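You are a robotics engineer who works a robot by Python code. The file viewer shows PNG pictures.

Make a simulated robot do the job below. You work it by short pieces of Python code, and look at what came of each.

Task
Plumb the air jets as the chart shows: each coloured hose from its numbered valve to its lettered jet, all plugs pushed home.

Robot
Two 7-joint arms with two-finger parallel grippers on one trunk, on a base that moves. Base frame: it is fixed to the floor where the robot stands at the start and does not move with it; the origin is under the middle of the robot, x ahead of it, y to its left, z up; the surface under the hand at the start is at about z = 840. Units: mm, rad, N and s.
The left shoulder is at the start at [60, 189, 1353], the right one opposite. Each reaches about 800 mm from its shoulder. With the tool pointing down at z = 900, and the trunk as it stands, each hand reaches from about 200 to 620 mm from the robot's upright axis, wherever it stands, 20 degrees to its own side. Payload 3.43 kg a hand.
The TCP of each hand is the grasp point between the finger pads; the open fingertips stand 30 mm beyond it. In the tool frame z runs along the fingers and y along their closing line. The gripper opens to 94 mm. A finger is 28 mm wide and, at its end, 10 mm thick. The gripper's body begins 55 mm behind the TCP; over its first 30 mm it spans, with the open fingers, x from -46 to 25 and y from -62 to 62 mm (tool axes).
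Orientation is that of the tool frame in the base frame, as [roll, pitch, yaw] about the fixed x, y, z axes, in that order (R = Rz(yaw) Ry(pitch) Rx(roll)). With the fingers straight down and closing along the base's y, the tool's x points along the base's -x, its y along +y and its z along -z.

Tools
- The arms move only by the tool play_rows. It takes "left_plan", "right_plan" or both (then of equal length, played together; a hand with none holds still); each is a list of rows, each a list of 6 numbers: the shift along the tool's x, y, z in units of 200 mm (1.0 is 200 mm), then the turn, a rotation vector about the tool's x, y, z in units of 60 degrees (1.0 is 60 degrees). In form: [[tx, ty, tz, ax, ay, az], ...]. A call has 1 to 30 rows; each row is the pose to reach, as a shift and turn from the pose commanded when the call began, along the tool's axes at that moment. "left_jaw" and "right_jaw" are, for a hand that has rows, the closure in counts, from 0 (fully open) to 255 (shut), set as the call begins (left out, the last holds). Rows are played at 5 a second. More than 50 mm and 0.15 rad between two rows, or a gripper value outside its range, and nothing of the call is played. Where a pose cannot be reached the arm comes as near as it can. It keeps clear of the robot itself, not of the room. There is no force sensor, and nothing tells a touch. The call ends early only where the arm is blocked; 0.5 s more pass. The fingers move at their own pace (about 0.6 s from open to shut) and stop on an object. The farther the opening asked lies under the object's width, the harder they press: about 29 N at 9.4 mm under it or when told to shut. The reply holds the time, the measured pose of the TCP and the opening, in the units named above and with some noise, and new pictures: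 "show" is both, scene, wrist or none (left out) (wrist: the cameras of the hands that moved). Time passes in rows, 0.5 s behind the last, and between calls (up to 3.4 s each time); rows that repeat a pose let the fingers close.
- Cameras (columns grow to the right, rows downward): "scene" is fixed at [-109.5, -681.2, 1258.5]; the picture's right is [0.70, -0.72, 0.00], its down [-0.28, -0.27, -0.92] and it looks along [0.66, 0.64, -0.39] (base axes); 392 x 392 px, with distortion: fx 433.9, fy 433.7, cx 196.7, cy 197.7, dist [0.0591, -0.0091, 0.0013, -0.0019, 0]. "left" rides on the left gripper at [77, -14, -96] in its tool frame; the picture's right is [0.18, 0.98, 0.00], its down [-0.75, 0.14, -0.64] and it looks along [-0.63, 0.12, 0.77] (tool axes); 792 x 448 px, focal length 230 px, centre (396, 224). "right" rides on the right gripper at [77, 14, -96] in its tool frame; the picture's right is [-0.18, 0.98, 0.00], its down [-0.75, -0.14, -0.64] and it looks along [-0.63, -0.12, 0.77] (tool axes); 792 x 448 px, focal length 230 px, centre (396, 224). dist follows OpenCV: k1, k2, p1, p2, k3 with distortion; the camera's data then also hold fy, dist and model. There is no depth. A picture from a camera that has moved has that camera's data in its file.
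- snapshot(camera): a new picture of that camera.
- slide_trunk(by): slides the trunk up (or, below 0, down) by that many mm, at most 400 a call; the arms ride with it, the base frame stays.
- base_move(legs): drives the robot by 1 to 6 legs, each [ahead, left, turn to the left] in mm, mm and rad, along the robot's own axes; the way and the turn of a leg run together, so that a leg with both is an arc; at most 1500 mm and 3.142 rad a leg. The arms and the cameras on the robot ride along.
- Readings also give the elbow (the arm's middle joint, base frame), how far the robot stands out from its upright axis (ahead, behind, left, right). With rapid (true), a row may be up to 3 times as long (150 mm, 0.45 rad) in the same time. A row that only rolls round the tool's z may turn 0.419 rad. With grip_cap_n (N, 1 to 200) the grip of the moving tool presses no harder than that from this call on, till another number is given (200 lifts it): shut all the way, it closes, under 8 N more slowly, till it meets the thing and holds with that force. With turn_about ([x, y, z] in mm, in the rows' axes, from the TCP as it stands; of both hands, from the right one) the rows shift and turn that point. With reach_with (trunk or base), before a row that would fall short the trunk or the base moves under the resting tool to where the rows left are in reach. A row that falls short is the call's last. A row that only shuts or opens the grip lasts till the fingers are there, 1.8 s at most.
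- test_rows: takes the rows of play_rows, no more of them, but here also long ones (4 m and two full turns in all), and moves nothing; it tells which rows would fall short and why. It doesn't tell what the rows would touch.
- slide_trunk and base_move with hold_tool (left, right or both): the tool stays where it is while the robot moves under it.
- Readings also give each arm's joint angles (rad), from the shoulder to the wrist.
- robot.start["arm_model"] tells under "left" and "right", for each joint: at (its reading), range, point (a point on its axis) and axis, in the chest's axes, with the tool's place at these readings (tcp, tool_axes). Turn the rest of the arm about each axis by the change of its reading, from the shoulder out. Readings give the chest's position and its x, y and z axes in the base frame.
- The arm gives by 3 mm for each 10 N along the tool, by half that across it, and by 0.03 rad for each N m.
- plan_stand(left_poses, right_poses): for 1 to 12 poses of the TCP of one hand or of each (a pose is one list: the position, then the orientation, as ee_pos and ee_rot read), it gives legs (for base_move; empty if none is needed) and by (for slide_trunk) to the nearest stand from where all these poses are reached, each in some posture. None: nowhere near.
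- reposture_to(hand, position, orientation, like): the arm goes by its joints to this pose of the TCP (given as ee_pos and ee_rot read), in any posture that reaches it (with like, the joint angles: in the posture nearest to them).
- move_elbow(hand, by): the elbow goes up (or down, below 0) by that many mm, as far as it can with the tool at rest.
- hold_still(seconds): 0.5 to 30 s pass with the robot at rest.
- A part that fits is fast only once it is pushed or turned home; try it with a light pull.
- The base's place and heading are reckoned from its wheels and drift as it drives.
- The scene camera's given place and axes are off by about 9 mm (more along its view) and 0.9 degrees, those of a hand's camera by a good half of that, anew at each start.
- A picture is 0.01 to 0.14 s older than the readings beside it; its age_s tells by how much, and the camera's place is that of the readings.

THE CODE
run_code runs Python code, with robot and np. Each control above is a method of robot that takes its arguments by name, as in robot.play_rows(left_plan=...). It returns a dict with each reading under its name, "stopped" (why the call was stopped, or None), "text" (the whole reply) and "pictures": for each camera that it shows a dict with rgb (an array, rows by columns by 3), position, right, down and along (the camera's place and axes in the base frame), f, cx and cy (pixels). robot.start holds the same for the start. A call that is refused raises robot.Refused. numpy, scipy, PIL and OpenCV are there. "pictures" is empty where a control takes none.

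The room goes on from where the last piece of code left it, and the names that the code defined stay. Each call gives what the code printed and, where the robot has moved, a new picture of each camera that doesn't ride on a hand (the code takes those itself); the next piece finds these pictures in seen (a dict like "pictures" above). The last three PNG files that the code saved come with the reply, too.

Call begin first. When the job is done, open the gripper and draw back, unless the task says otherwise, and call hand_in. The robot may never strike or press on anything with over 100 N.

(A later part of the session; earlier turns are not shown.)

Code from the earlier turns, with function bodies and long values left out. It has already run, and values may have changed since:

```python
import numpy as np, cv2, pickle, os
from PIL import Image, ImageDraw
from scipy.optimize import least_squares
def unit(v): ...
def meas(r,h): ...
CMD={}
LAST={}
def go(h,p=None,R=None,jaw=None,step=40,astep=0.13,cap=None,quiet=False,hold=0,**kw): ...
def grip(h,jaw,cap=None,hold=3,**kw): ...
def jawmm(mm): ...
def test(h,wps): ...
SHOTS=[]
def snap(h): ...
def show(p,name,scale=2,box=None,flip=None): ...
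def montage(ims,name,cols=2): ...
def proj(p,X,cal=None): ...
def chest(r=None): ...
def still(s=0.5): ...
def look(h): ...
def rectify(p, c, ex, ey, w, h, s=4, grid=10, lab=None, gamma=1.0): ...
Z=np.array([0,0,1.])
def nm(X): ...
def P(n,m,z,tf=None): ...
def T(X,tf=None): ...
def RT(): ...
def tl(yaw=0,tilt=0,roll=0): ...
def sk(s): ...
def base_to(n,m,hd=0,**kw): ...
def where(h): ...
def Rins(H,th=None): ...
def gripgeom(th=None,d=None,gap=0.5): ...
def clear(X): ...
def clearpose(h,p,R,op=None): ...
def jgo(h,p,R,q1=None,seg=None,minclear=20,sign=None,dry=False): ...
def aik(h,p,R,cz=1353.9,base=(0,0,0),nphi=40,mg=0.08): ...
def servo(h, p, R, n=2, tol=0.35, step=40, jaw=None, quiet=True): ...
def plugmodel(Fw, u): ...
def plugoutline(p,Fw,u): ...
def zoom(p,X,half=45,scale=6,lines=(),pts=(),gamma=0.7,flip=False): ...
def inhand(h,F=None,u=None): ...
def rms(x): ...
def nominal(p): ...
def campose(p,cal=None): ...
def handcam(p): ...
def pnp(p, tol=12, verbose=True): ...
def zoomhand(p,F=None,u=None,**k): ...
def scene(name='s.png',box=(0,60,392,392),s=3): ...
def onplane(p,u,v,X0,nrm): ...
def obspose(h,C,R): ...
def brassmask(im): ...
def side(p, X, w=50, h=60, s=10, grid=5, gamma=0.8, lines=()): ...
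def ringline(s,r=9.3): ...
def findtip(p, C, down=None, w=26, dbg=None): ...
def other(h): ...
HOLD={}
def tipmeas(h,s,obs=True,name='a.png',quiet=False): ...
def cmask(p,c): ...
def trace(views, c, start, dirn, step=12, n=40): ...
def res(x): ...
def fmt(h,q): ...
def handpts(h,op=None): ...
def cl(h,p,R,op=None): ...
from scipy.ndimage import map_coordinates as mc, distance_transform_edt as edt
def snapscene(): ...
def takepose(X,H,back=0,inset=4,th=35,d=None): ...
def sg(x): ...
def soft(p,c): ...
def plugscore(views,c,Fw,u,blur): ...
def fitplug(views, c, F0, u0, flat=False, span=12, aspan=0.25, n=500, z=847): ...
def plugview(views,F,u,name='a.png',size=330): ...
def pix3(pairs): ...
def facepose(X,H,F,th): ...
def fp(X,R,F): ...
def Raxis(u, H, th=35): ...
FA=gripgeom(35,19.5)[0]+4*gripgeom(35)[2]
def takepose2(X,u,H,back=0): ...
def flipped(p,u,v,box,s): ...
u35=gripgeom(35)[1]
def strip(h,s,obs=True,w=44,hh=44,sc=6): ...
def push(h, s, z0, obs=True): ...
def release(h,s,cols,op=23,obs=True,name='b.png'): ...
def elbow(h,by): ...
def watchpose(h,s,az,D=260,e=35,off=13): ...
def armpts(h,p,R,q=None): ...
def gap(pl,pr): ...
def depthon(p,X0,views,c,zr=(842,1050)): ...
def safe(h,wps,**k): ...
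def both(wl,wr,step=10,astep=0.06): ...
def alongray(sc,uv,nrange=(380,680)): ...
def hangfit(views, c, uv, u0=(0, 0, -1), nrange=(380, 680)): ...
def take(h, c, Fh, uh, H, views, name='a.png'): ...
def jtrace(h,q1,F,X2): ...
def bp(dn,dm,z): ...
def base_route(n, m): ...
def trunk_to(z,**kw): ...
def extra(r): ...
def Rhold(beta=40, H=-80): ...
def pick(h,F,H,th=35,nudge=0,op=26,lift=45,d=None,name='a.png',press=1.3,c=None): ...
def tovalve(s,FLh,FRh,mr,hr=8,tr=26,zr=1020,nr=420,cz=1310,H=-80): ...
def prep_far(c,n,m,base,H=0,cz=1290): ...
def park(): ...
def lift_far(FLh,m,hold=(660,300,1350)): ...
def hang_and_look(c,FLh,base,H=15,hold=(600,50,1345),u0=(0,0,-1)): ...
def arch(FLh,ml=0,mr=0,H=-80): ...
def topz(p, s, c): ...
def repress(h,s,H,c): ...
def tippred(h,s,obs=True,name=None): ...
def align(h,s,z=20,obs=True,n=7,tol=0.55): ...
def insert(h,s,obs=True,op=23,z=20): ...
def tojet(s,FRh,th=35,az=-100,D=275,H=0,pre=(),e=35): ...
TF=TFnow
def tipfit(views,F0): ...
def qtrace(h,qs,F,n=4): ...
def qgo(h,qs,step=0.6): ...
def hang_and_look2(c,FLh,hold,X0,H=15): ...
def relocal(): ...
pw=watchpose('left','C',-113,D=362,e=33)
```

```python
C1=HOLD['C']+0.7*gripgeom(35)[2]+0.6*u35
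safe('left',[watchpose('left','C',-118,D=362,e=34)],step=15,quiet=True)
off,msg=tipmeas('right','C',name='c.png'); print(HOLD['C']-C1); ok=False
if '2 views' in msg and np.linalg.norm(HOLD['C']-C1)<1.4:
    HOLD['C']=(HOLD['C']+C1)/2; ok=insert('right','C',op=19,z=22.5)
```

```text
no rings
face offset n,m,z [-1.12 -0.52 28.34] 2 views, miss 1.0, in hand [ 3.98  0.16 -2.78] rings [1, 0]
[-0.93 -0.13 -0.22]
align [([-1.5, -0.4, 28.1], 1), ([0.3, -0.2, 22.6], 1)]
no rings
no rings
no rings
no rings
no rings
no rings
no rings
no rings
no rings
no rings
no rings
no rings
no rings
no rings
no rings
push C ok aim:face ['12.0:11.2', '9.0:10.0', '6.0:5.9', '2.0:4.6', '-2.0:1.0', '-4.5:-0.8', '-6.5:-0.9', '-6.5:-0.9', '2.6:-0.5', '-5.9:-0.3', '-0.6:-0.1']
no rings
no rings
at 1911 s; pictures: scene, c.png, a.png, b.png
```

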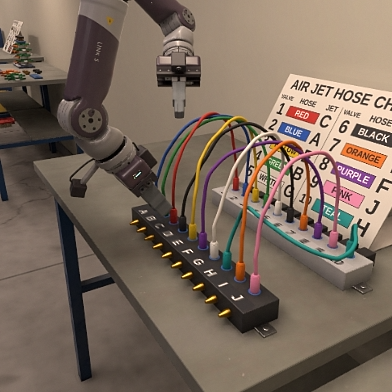

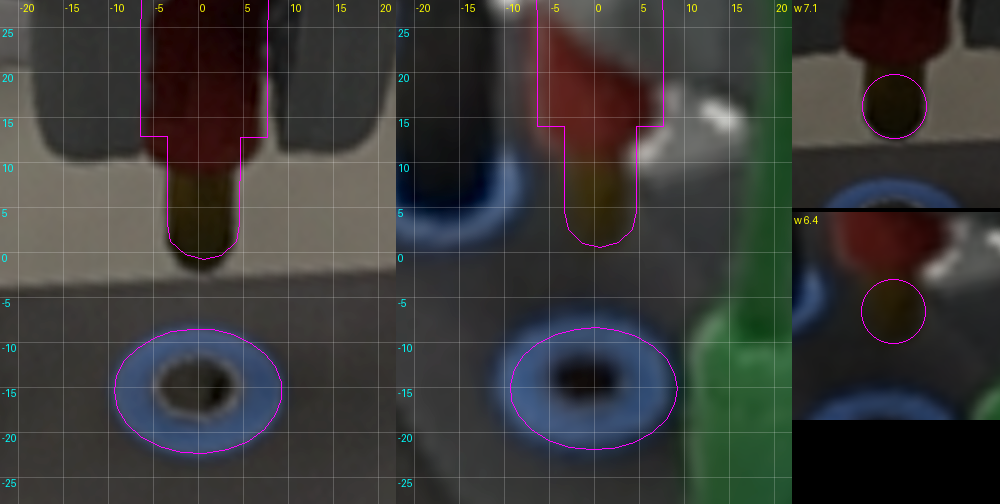

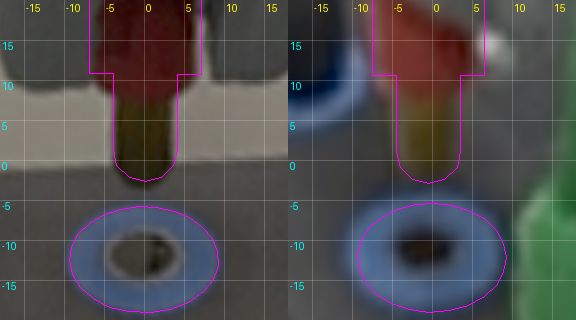

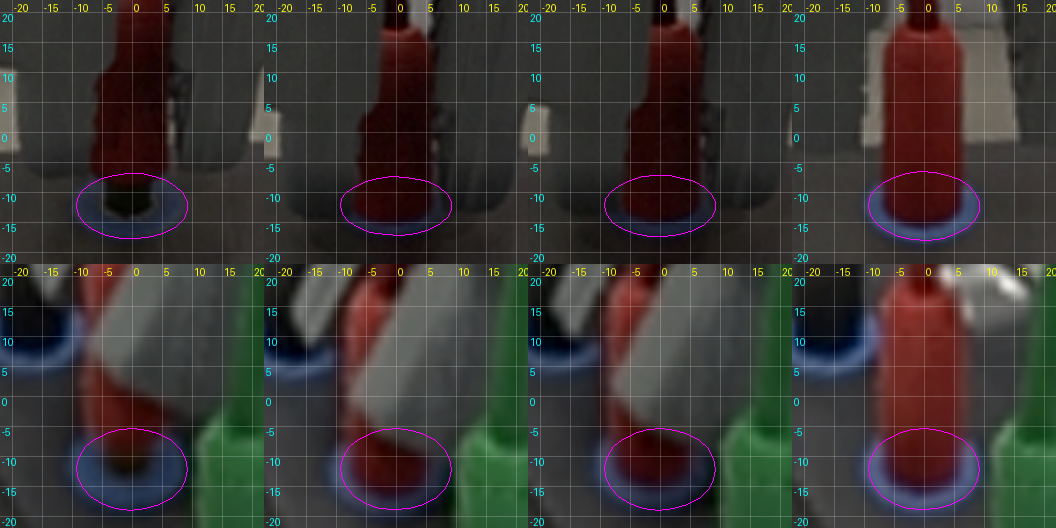

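```python
safe('left',[(CMD['left'][0]+RT()@[0,120,60],None)],quiet=True)
safe('right',[(CMD['right'][0]+RT()@[-15,0,25],None)],step=10,quiet=True)
base_to(-125,140); print(where('right'),where('left'))
grip('right',0,hold=2,quiet=True)
INS={}
for m in (25,-40,-110,-180,-245):
    p,R_=obspose('right',(215,m,965),tl(0,42)); assert min(clearpose('right',p,R_,94).values())>25, clearpose('right',p,R_,94)
    safe('right',[(p,R_)],step=20,quiet=True); INS[m]=look('right')
print(where('right'))
montage([show(INS[m],'a.png',2.2,(150,20,650,250),flip=1) for m in (25,-110,-245)],'a.png',1)
```

```text
base [-121.94  144.03    0.37] None
[250.37  -5.09 960.4 ] [ 398.51  264.88 1132.8 ]
[ 336.96 -259.45  943.7 ]
at 1927 s; pictures: scene, a.png
```

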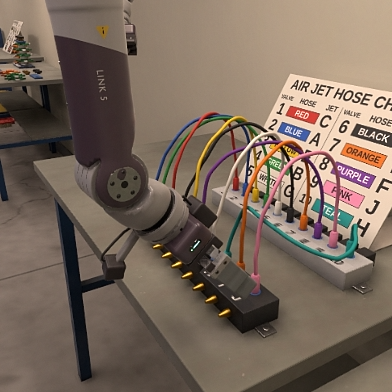

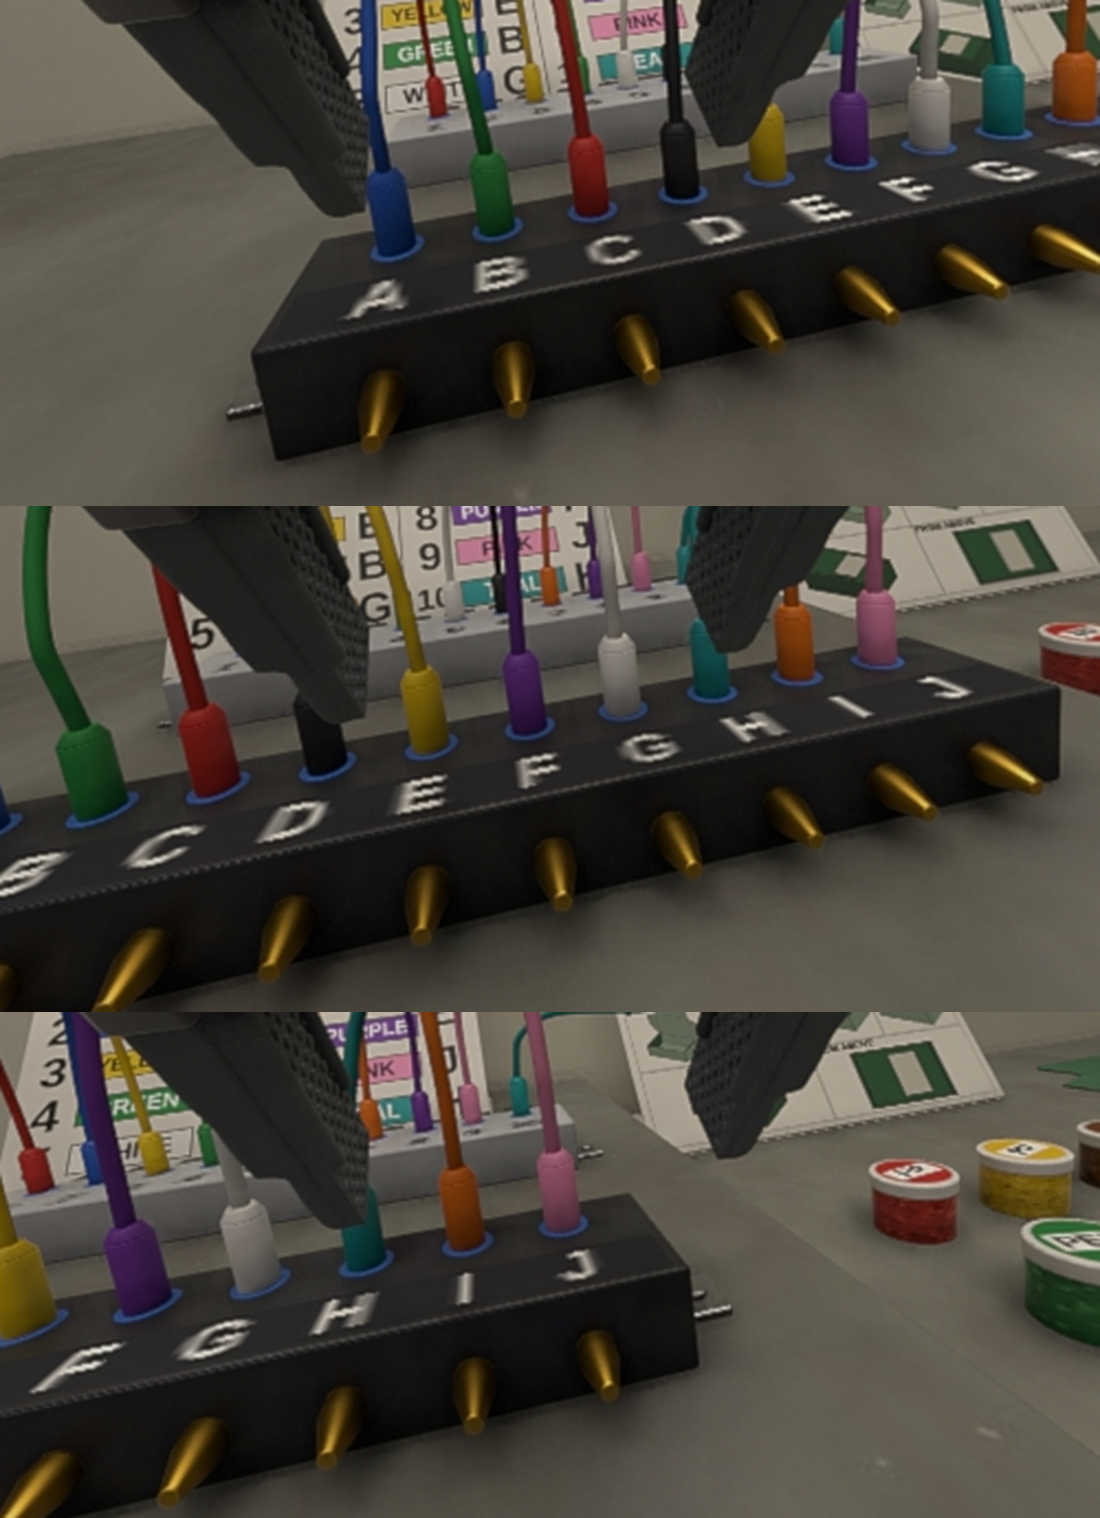

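```python
def rowview(p,n,mc_,w=400,s=3.4): return rectify(p,P(n,mc_,898),-RT()[:,1],Z,w,60,s,0,gamma=0.7)
ims=[]
for m in (25,-110,-180):
    I=rowview(INS[m],400.8,-101); d=ImageDraw.Draw(I)
    for z in (878.2,909.2): y=I.height/2-(z-898)*3.4; d.line([0,y,I.width,y],fill=(255,0,255))
    ims.append(I)
montage(ims,'a.png',1); ims=[]
for m in (25,-40,-110,-180,-245):
    I=rowview(INS[m],601,-101); d=ImageDraw.Draw(I)
    for z in (878.2,909.2): y=I.height/2-(z-898)*3.4; d.line([0,y,I.width,y],fill=(255,0,255))
    ims.append(I)
montage(ims,'b.png',1)
```

```text
at 1927 s; pictures: a.png, b.png
```

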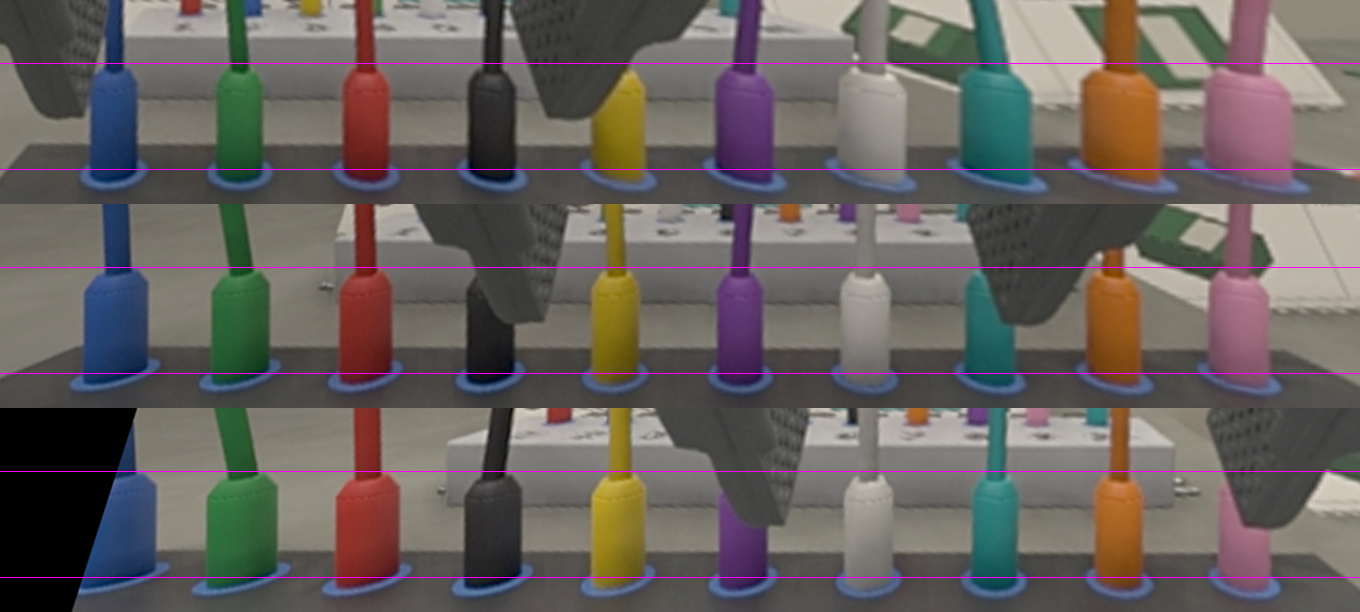

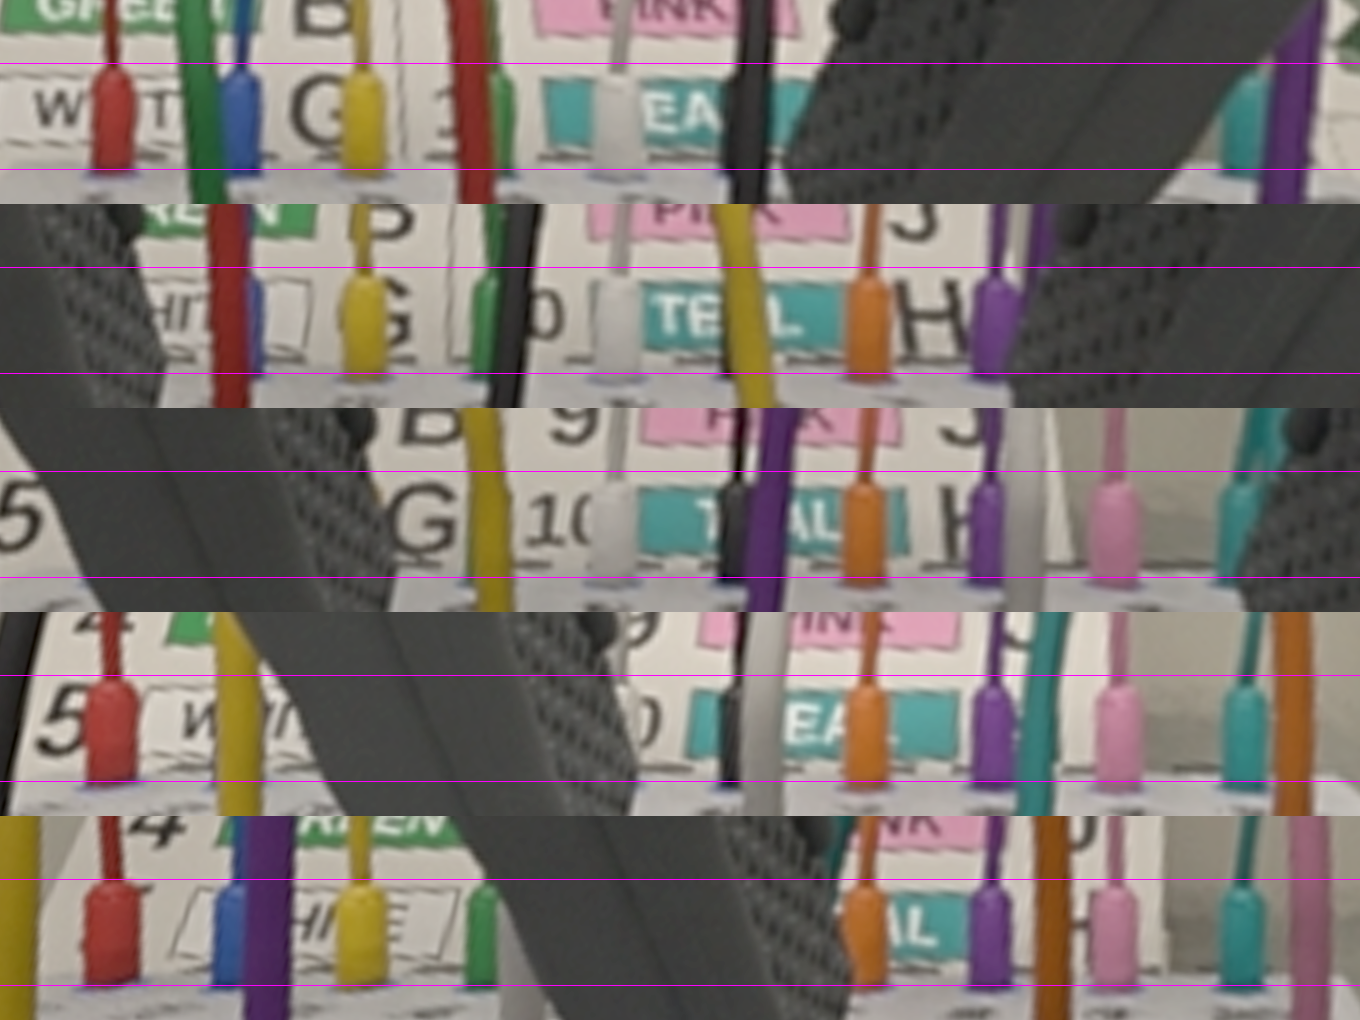

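```python
safe('right',[(CMD['right'][0]+RT()@[-40,0,60],tl(0,35))],step=20,quiet=True)
trunk_to(chest()[0][2]+40)
X=where('right'); safe('right',[(P(X[0],X[1]+60,1150),tl(0,18))],step=20,quiet=True)
jgo('right',bp(320,-200,1280),tl(0,0),sign=1)
safe('left',[(P(400,330,1150),tl(-70,40))],jaw=0,quiet=True)
base_to(30,170); print(where('left'),where('right'),chest()[0][2])
for az,C in ((-50,(490,195,955)),(-65,(520,225,950))):
    p,R_=obspose('left',C,tl(az,42)); print(T(p).round(),cl('left',p,R_,94),test('left',[(p,R_)])[:160])
```

```text
chest 1351.0 None []
jgo [ 0.49  0.7  -0.16  2.27 -1.9  -0.15  1.44] -> [ 0.05 -0.06  0.22  2.24  0.    0.74 -0.05] {'table': 279, 'jets': 245, 'valves': 343, 'tubs': 286, 'wall': 567, 'chart': 457}
right t=1935 pos [ 181.4 -102.7 1279.5] err [ 0.58  0.33 -0.5 ] rot err(deg) [-0.32  0.26 -0.18] open 93.7 q [0.042, 0.185, -0.257, 2.48, -0.009, 0.733, -0.028]
base [ 30.69 165.93  -0.03] None
[ 552.61  356.33 1149.3 ] [ 349.75  -29.12 1280.5 ] 1345.8
[579. 111. 935.] {'valves': 28} every row is in reach
[584. 121. 930.] {'table': 58, 'valves': 27} every row is in reach
at 1940 s; pictures: scene
```

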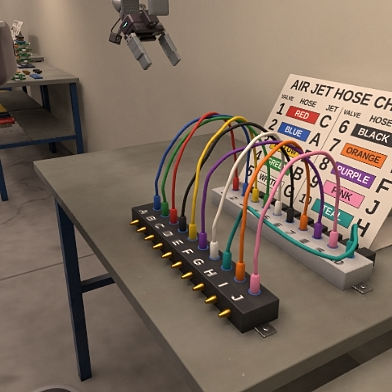

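```python
p,R_=obspose('left',(500,228,950),tl(-58,42)); print(T(p).round(),cl('left',p,R_,94))
safe('left',[(p+RT()@[-10,70,40],R_),(p,R_)],step=20,quiet=True); a=look('left')
montage([side(a,P(*sk(s))+[0,0,14],36,48,9,lines=[ringline(s)],gamma=0.7)[0] for s in (1,2,3,4)],'a.png',4)
show(a,'b.png',5,(340,130,520,250),flip=1)
```

```text
[576. 132. 930.] {'table': 58, 'valves': 30}
at 1945 s; pictures: scene, a.png, b.png
```

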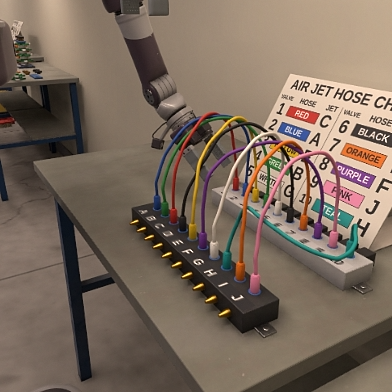

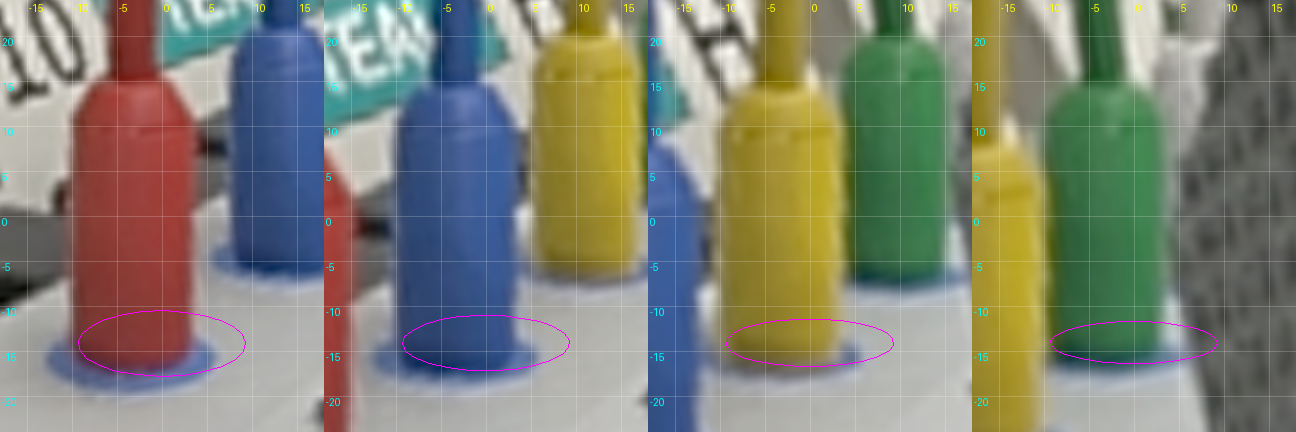

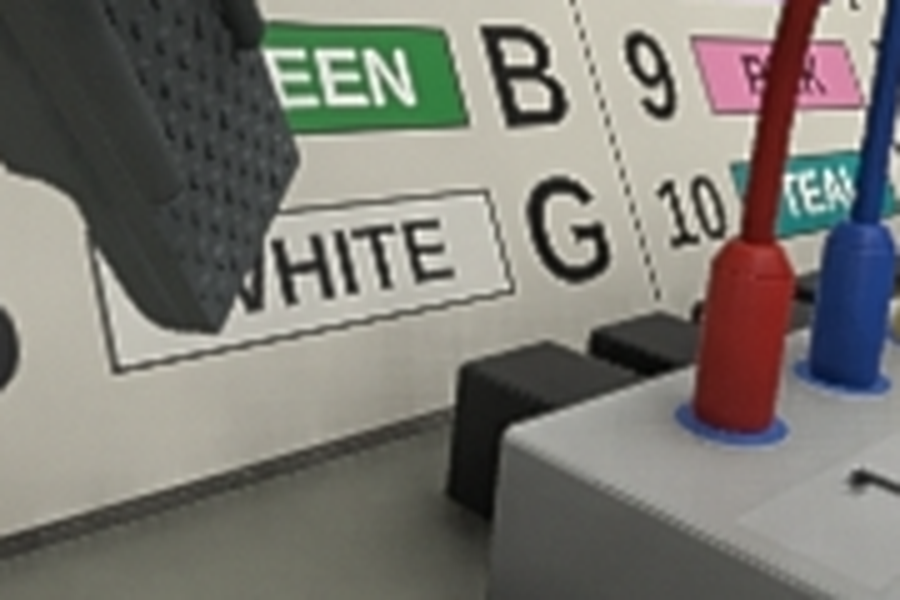

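```python
def seatring(p,s,dbg=True):
    c=sk(s); sc_=10; I=rectify(p,P(*c),-RT()[:,1],RT()[:,0],36,36,sc_,0); im=np.asarray(I).astype(float)
    bl=((im[...,2]-im[...,0])/(im[...,2]+25)>0.2); wh=(im.min(2)>90)&(np.ptp(im,axis=2)<28)
    e=bl&(cv2.dilate(wh.astype(np.uint8),np.ones((15,15),np.uint8))>0)&(cv2.erode(bl.astype(np.uint8),np.ones((3,3),np.uint8))==0)
    y,x=np.nonzero(e); Q=np.c_[(180-y-0.5)/sc_,(180-x-0.5)/sc_]
    best_=min(((np.minimum(np.abs(np.hypot(Q[:,0]-a,Q[:,1]-b)-9.3),1).sum(),a,b) for a in np.arange(-8,8,0.5) for b in np.arange(-8,8,0.5)))
    r=least_squares(lambda v:np.hypot(Q[:,0]-v[0],Q[:,1]-v[1])-9.3,best_[1:],loss='cauchy',f_scale=0.3).x
    d=ImageDraw.Draw(I); cx,cy=180-r[1]*sc_,180-r[0]*sc_; d.ellipse([cx-93,cy-93,cx+93,cy+93],outline=(255,0,255))
    return r,I
R1=Rins(-80); Fz=gripgeom(35,23)[0]+5*gripgeom(35)[2]
pg=P(*sk(1))-R1@Fz; pre=pg-R1[:,2]*34+R1[:,0]*12+[0,0,6]
safe('left',[(CMD['left'][0]+RT()@[0,40,25],None)],jaw=jawmm(30),step=15,quiet=True)
safe('left',[(pre+RT()@[0,25,10],R1),(pre,R1)],step=10); a=look('left')
r,I=seatring(a,1); print(r)
montage([I,side(a,P(*sk(1))+[0,0,14],44,48,8,lines=[ringline(1)],gamma=0.7)[0]],'a.png')
```

```text
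left t=1948 pos [607.1 -46.1 945.3] err [ 1.85 -1.62  1.29] rot err(deg) [-0.08 -0.16  0.18] open 29.6 q [-0.269, 1.559, 0.007, 0.962, -2.047, -0.623, 1.091]
[2.  3.2]
at 1949 s; pictures: scene, a.png
```

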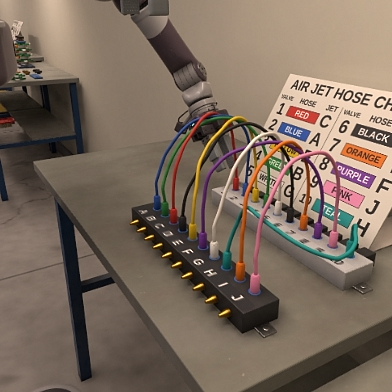

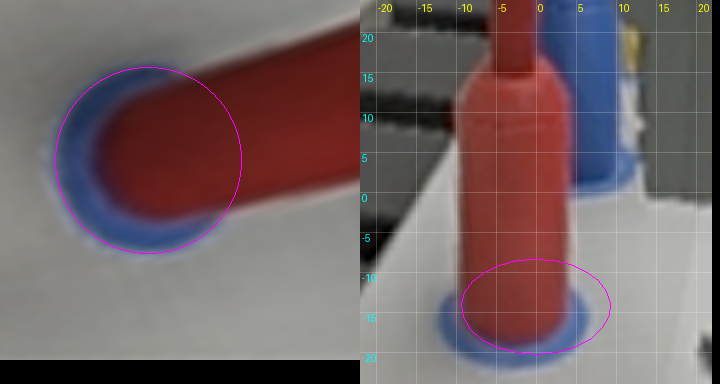

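```python
TF[:3]+=RT()@np.r_[r,0]
def gapmm(p,s):
    r,I=seatring(p,s); c=P(*(sk(s)+np.r_[r,0])); o=campose(p)[0]; d=c-o; e=np.arctan2(-d[2],np.hypot(d[0],d[1])); h=unit([d[0],d[1],0])
    t=np.arange(-12,3,0.05); uv=proj(p,c+np.outer(t,h))*2-0.5; v=mc(soft(p,'red'),[uv[:,1],uv[:,0]],order=1)
    return round(float((t[np.argmax(v>0.5)]+7)*np.tan(e)),2),I
g0,I0=gapmm(a,1)
oc=campose(a)[0]; t,Rm=CMD['left']; err=oc-(t+Rm@campose(handcam(a))[0]); pg=P(*sk(1))-R1@Fz-err
safe('left',[(pg-R1[:,2]*12+R1[:,0]*6,R1),(pg,R1)],jaw=jawmm(26),step=6,quiet=True); b=look('left')
grip('left',255,cap=200,hold=4,quiet=True); m0=meas(LAST['r'],'left')[0]; log=[LAST['r']['left_opening']]
for d in (3,5.5,7.5,0.8):
    go('left',pg-[0,0,d],None,step=3,quiet=True,hold=2); log.append((d,round(float((m0-meas(LAST['r'],'left')[0])[2]),1)))
    if d==7.5: c_=snap('left')
grip('left',jawmm(24),hold=3,quiet=True); safe('left',[(pg-R1[:,2]*12+R1[:,0]*6,R1),(pg-R1[:,2]*34+R1[:,0]*12+[0,0,6],R1)],step=8,quiet=True)
a2=look('left'); g1,I1=gapmm(a2,1); print(log,g0,g1)
montage([I0,I1]+[side(x,P(*sk(1))+[0,0,14],44,48,8,lines=[ringline(1)],gamma=0.7)[0] for x in (a,b,c_,a2)],'a.png',3)
```

```text
[12.9, (3, 0.1), (5.5, 0.5), (7.5, 0.6), (0.8, 0.4)] 2.1 1.55
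at 1959 s; pictures: scene, a.png
```

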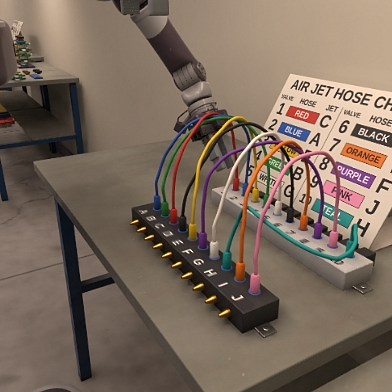

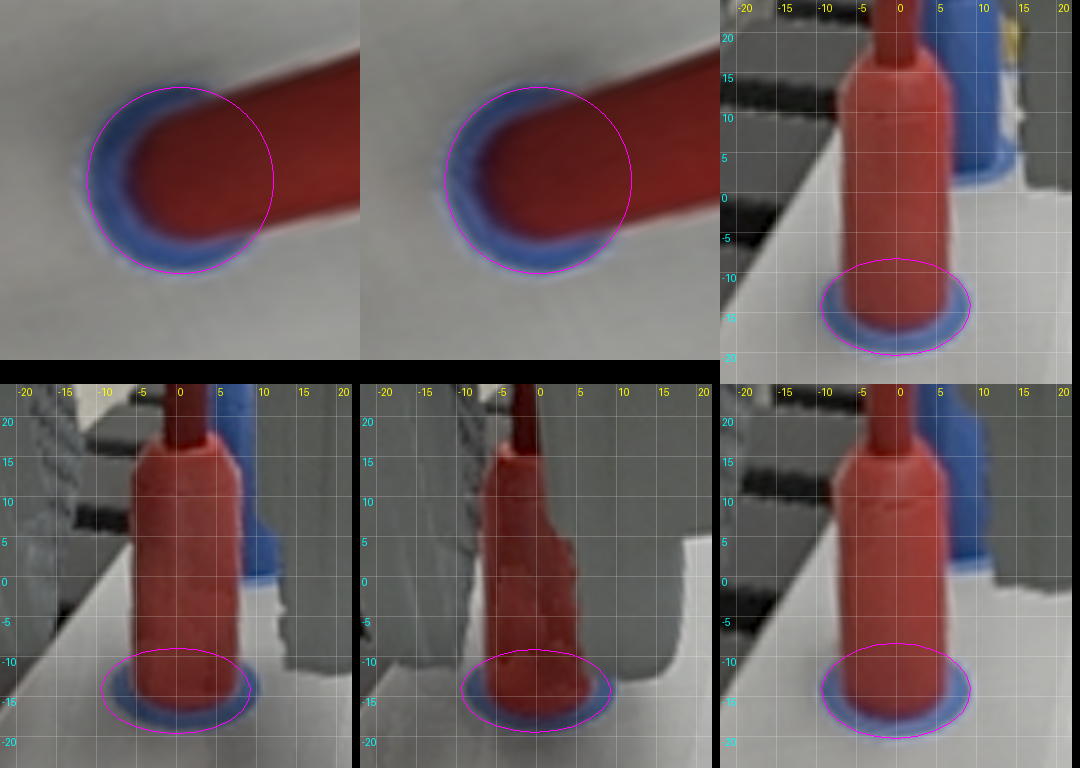

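```python
safe('left',[(CMD['left'][0]+RT()@[-5,120,80],None),(P(520,330,1130),tl(-70,30))],step=20,quiet=True)
grip('left',0,hold=3,quiet=True); grip('right',0,hold=1,quiet=True)
base_to(-60,140); still(3)
a=snap('right'); b=snap('left'); sc=snapscene()
s0=dict(rgb=np.asarray(robot.start['pictures']['scene']['rgb']).astype(np.uint8))
montage([show(s0,'a.png',1.7),show(sc,'a.png',1.7)],'a.png'); show(a,'b.png',2,(100,0,700,330),flip=1)
print(where('left'),where('right'),LAST['r']['left_opening'],LAST['r']['right_opening'])
```

```text
base [-63.72 143.28   0.14] None
[ 430.05  306.58 1132.  ] [ 258.76  -57.17 1279.7 ] 93.6 93.7
at 1971 s; pictures: scene, a.png, b.png
```

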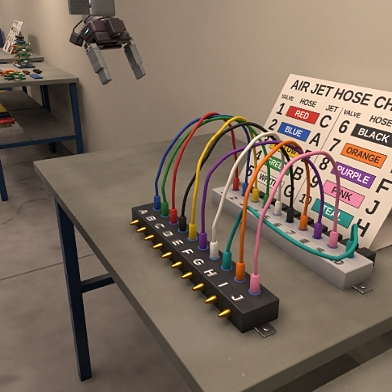

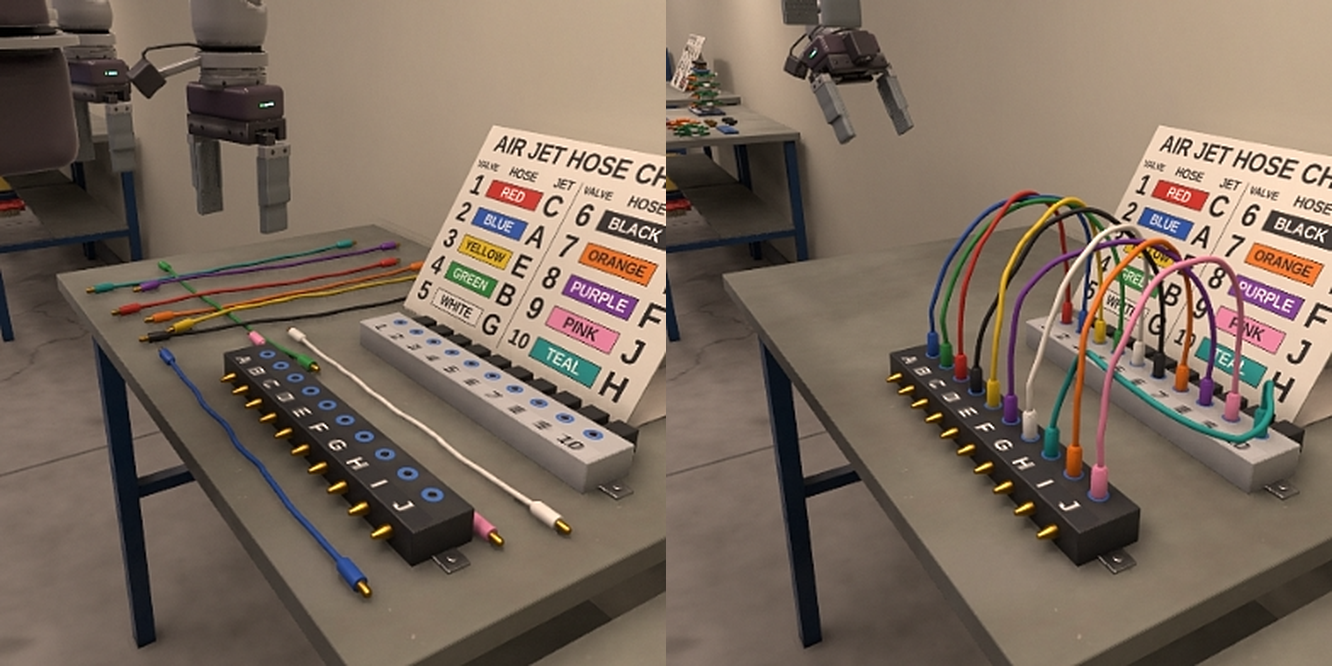

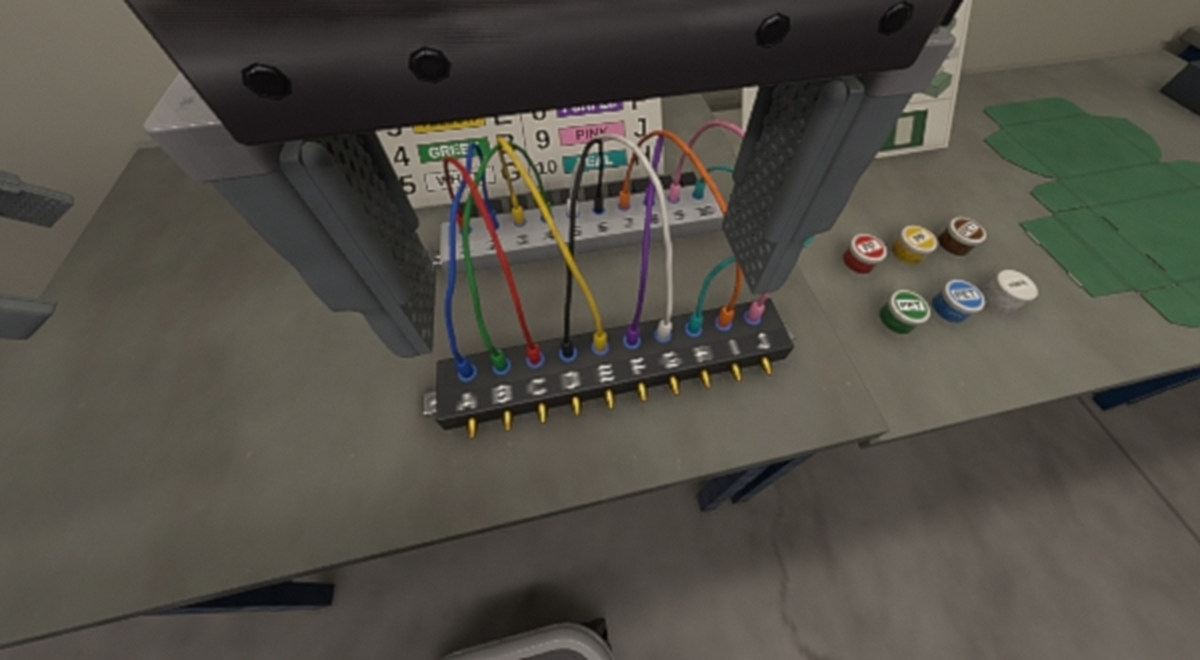

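Request:
hand_in()

```text
Handed in.
```

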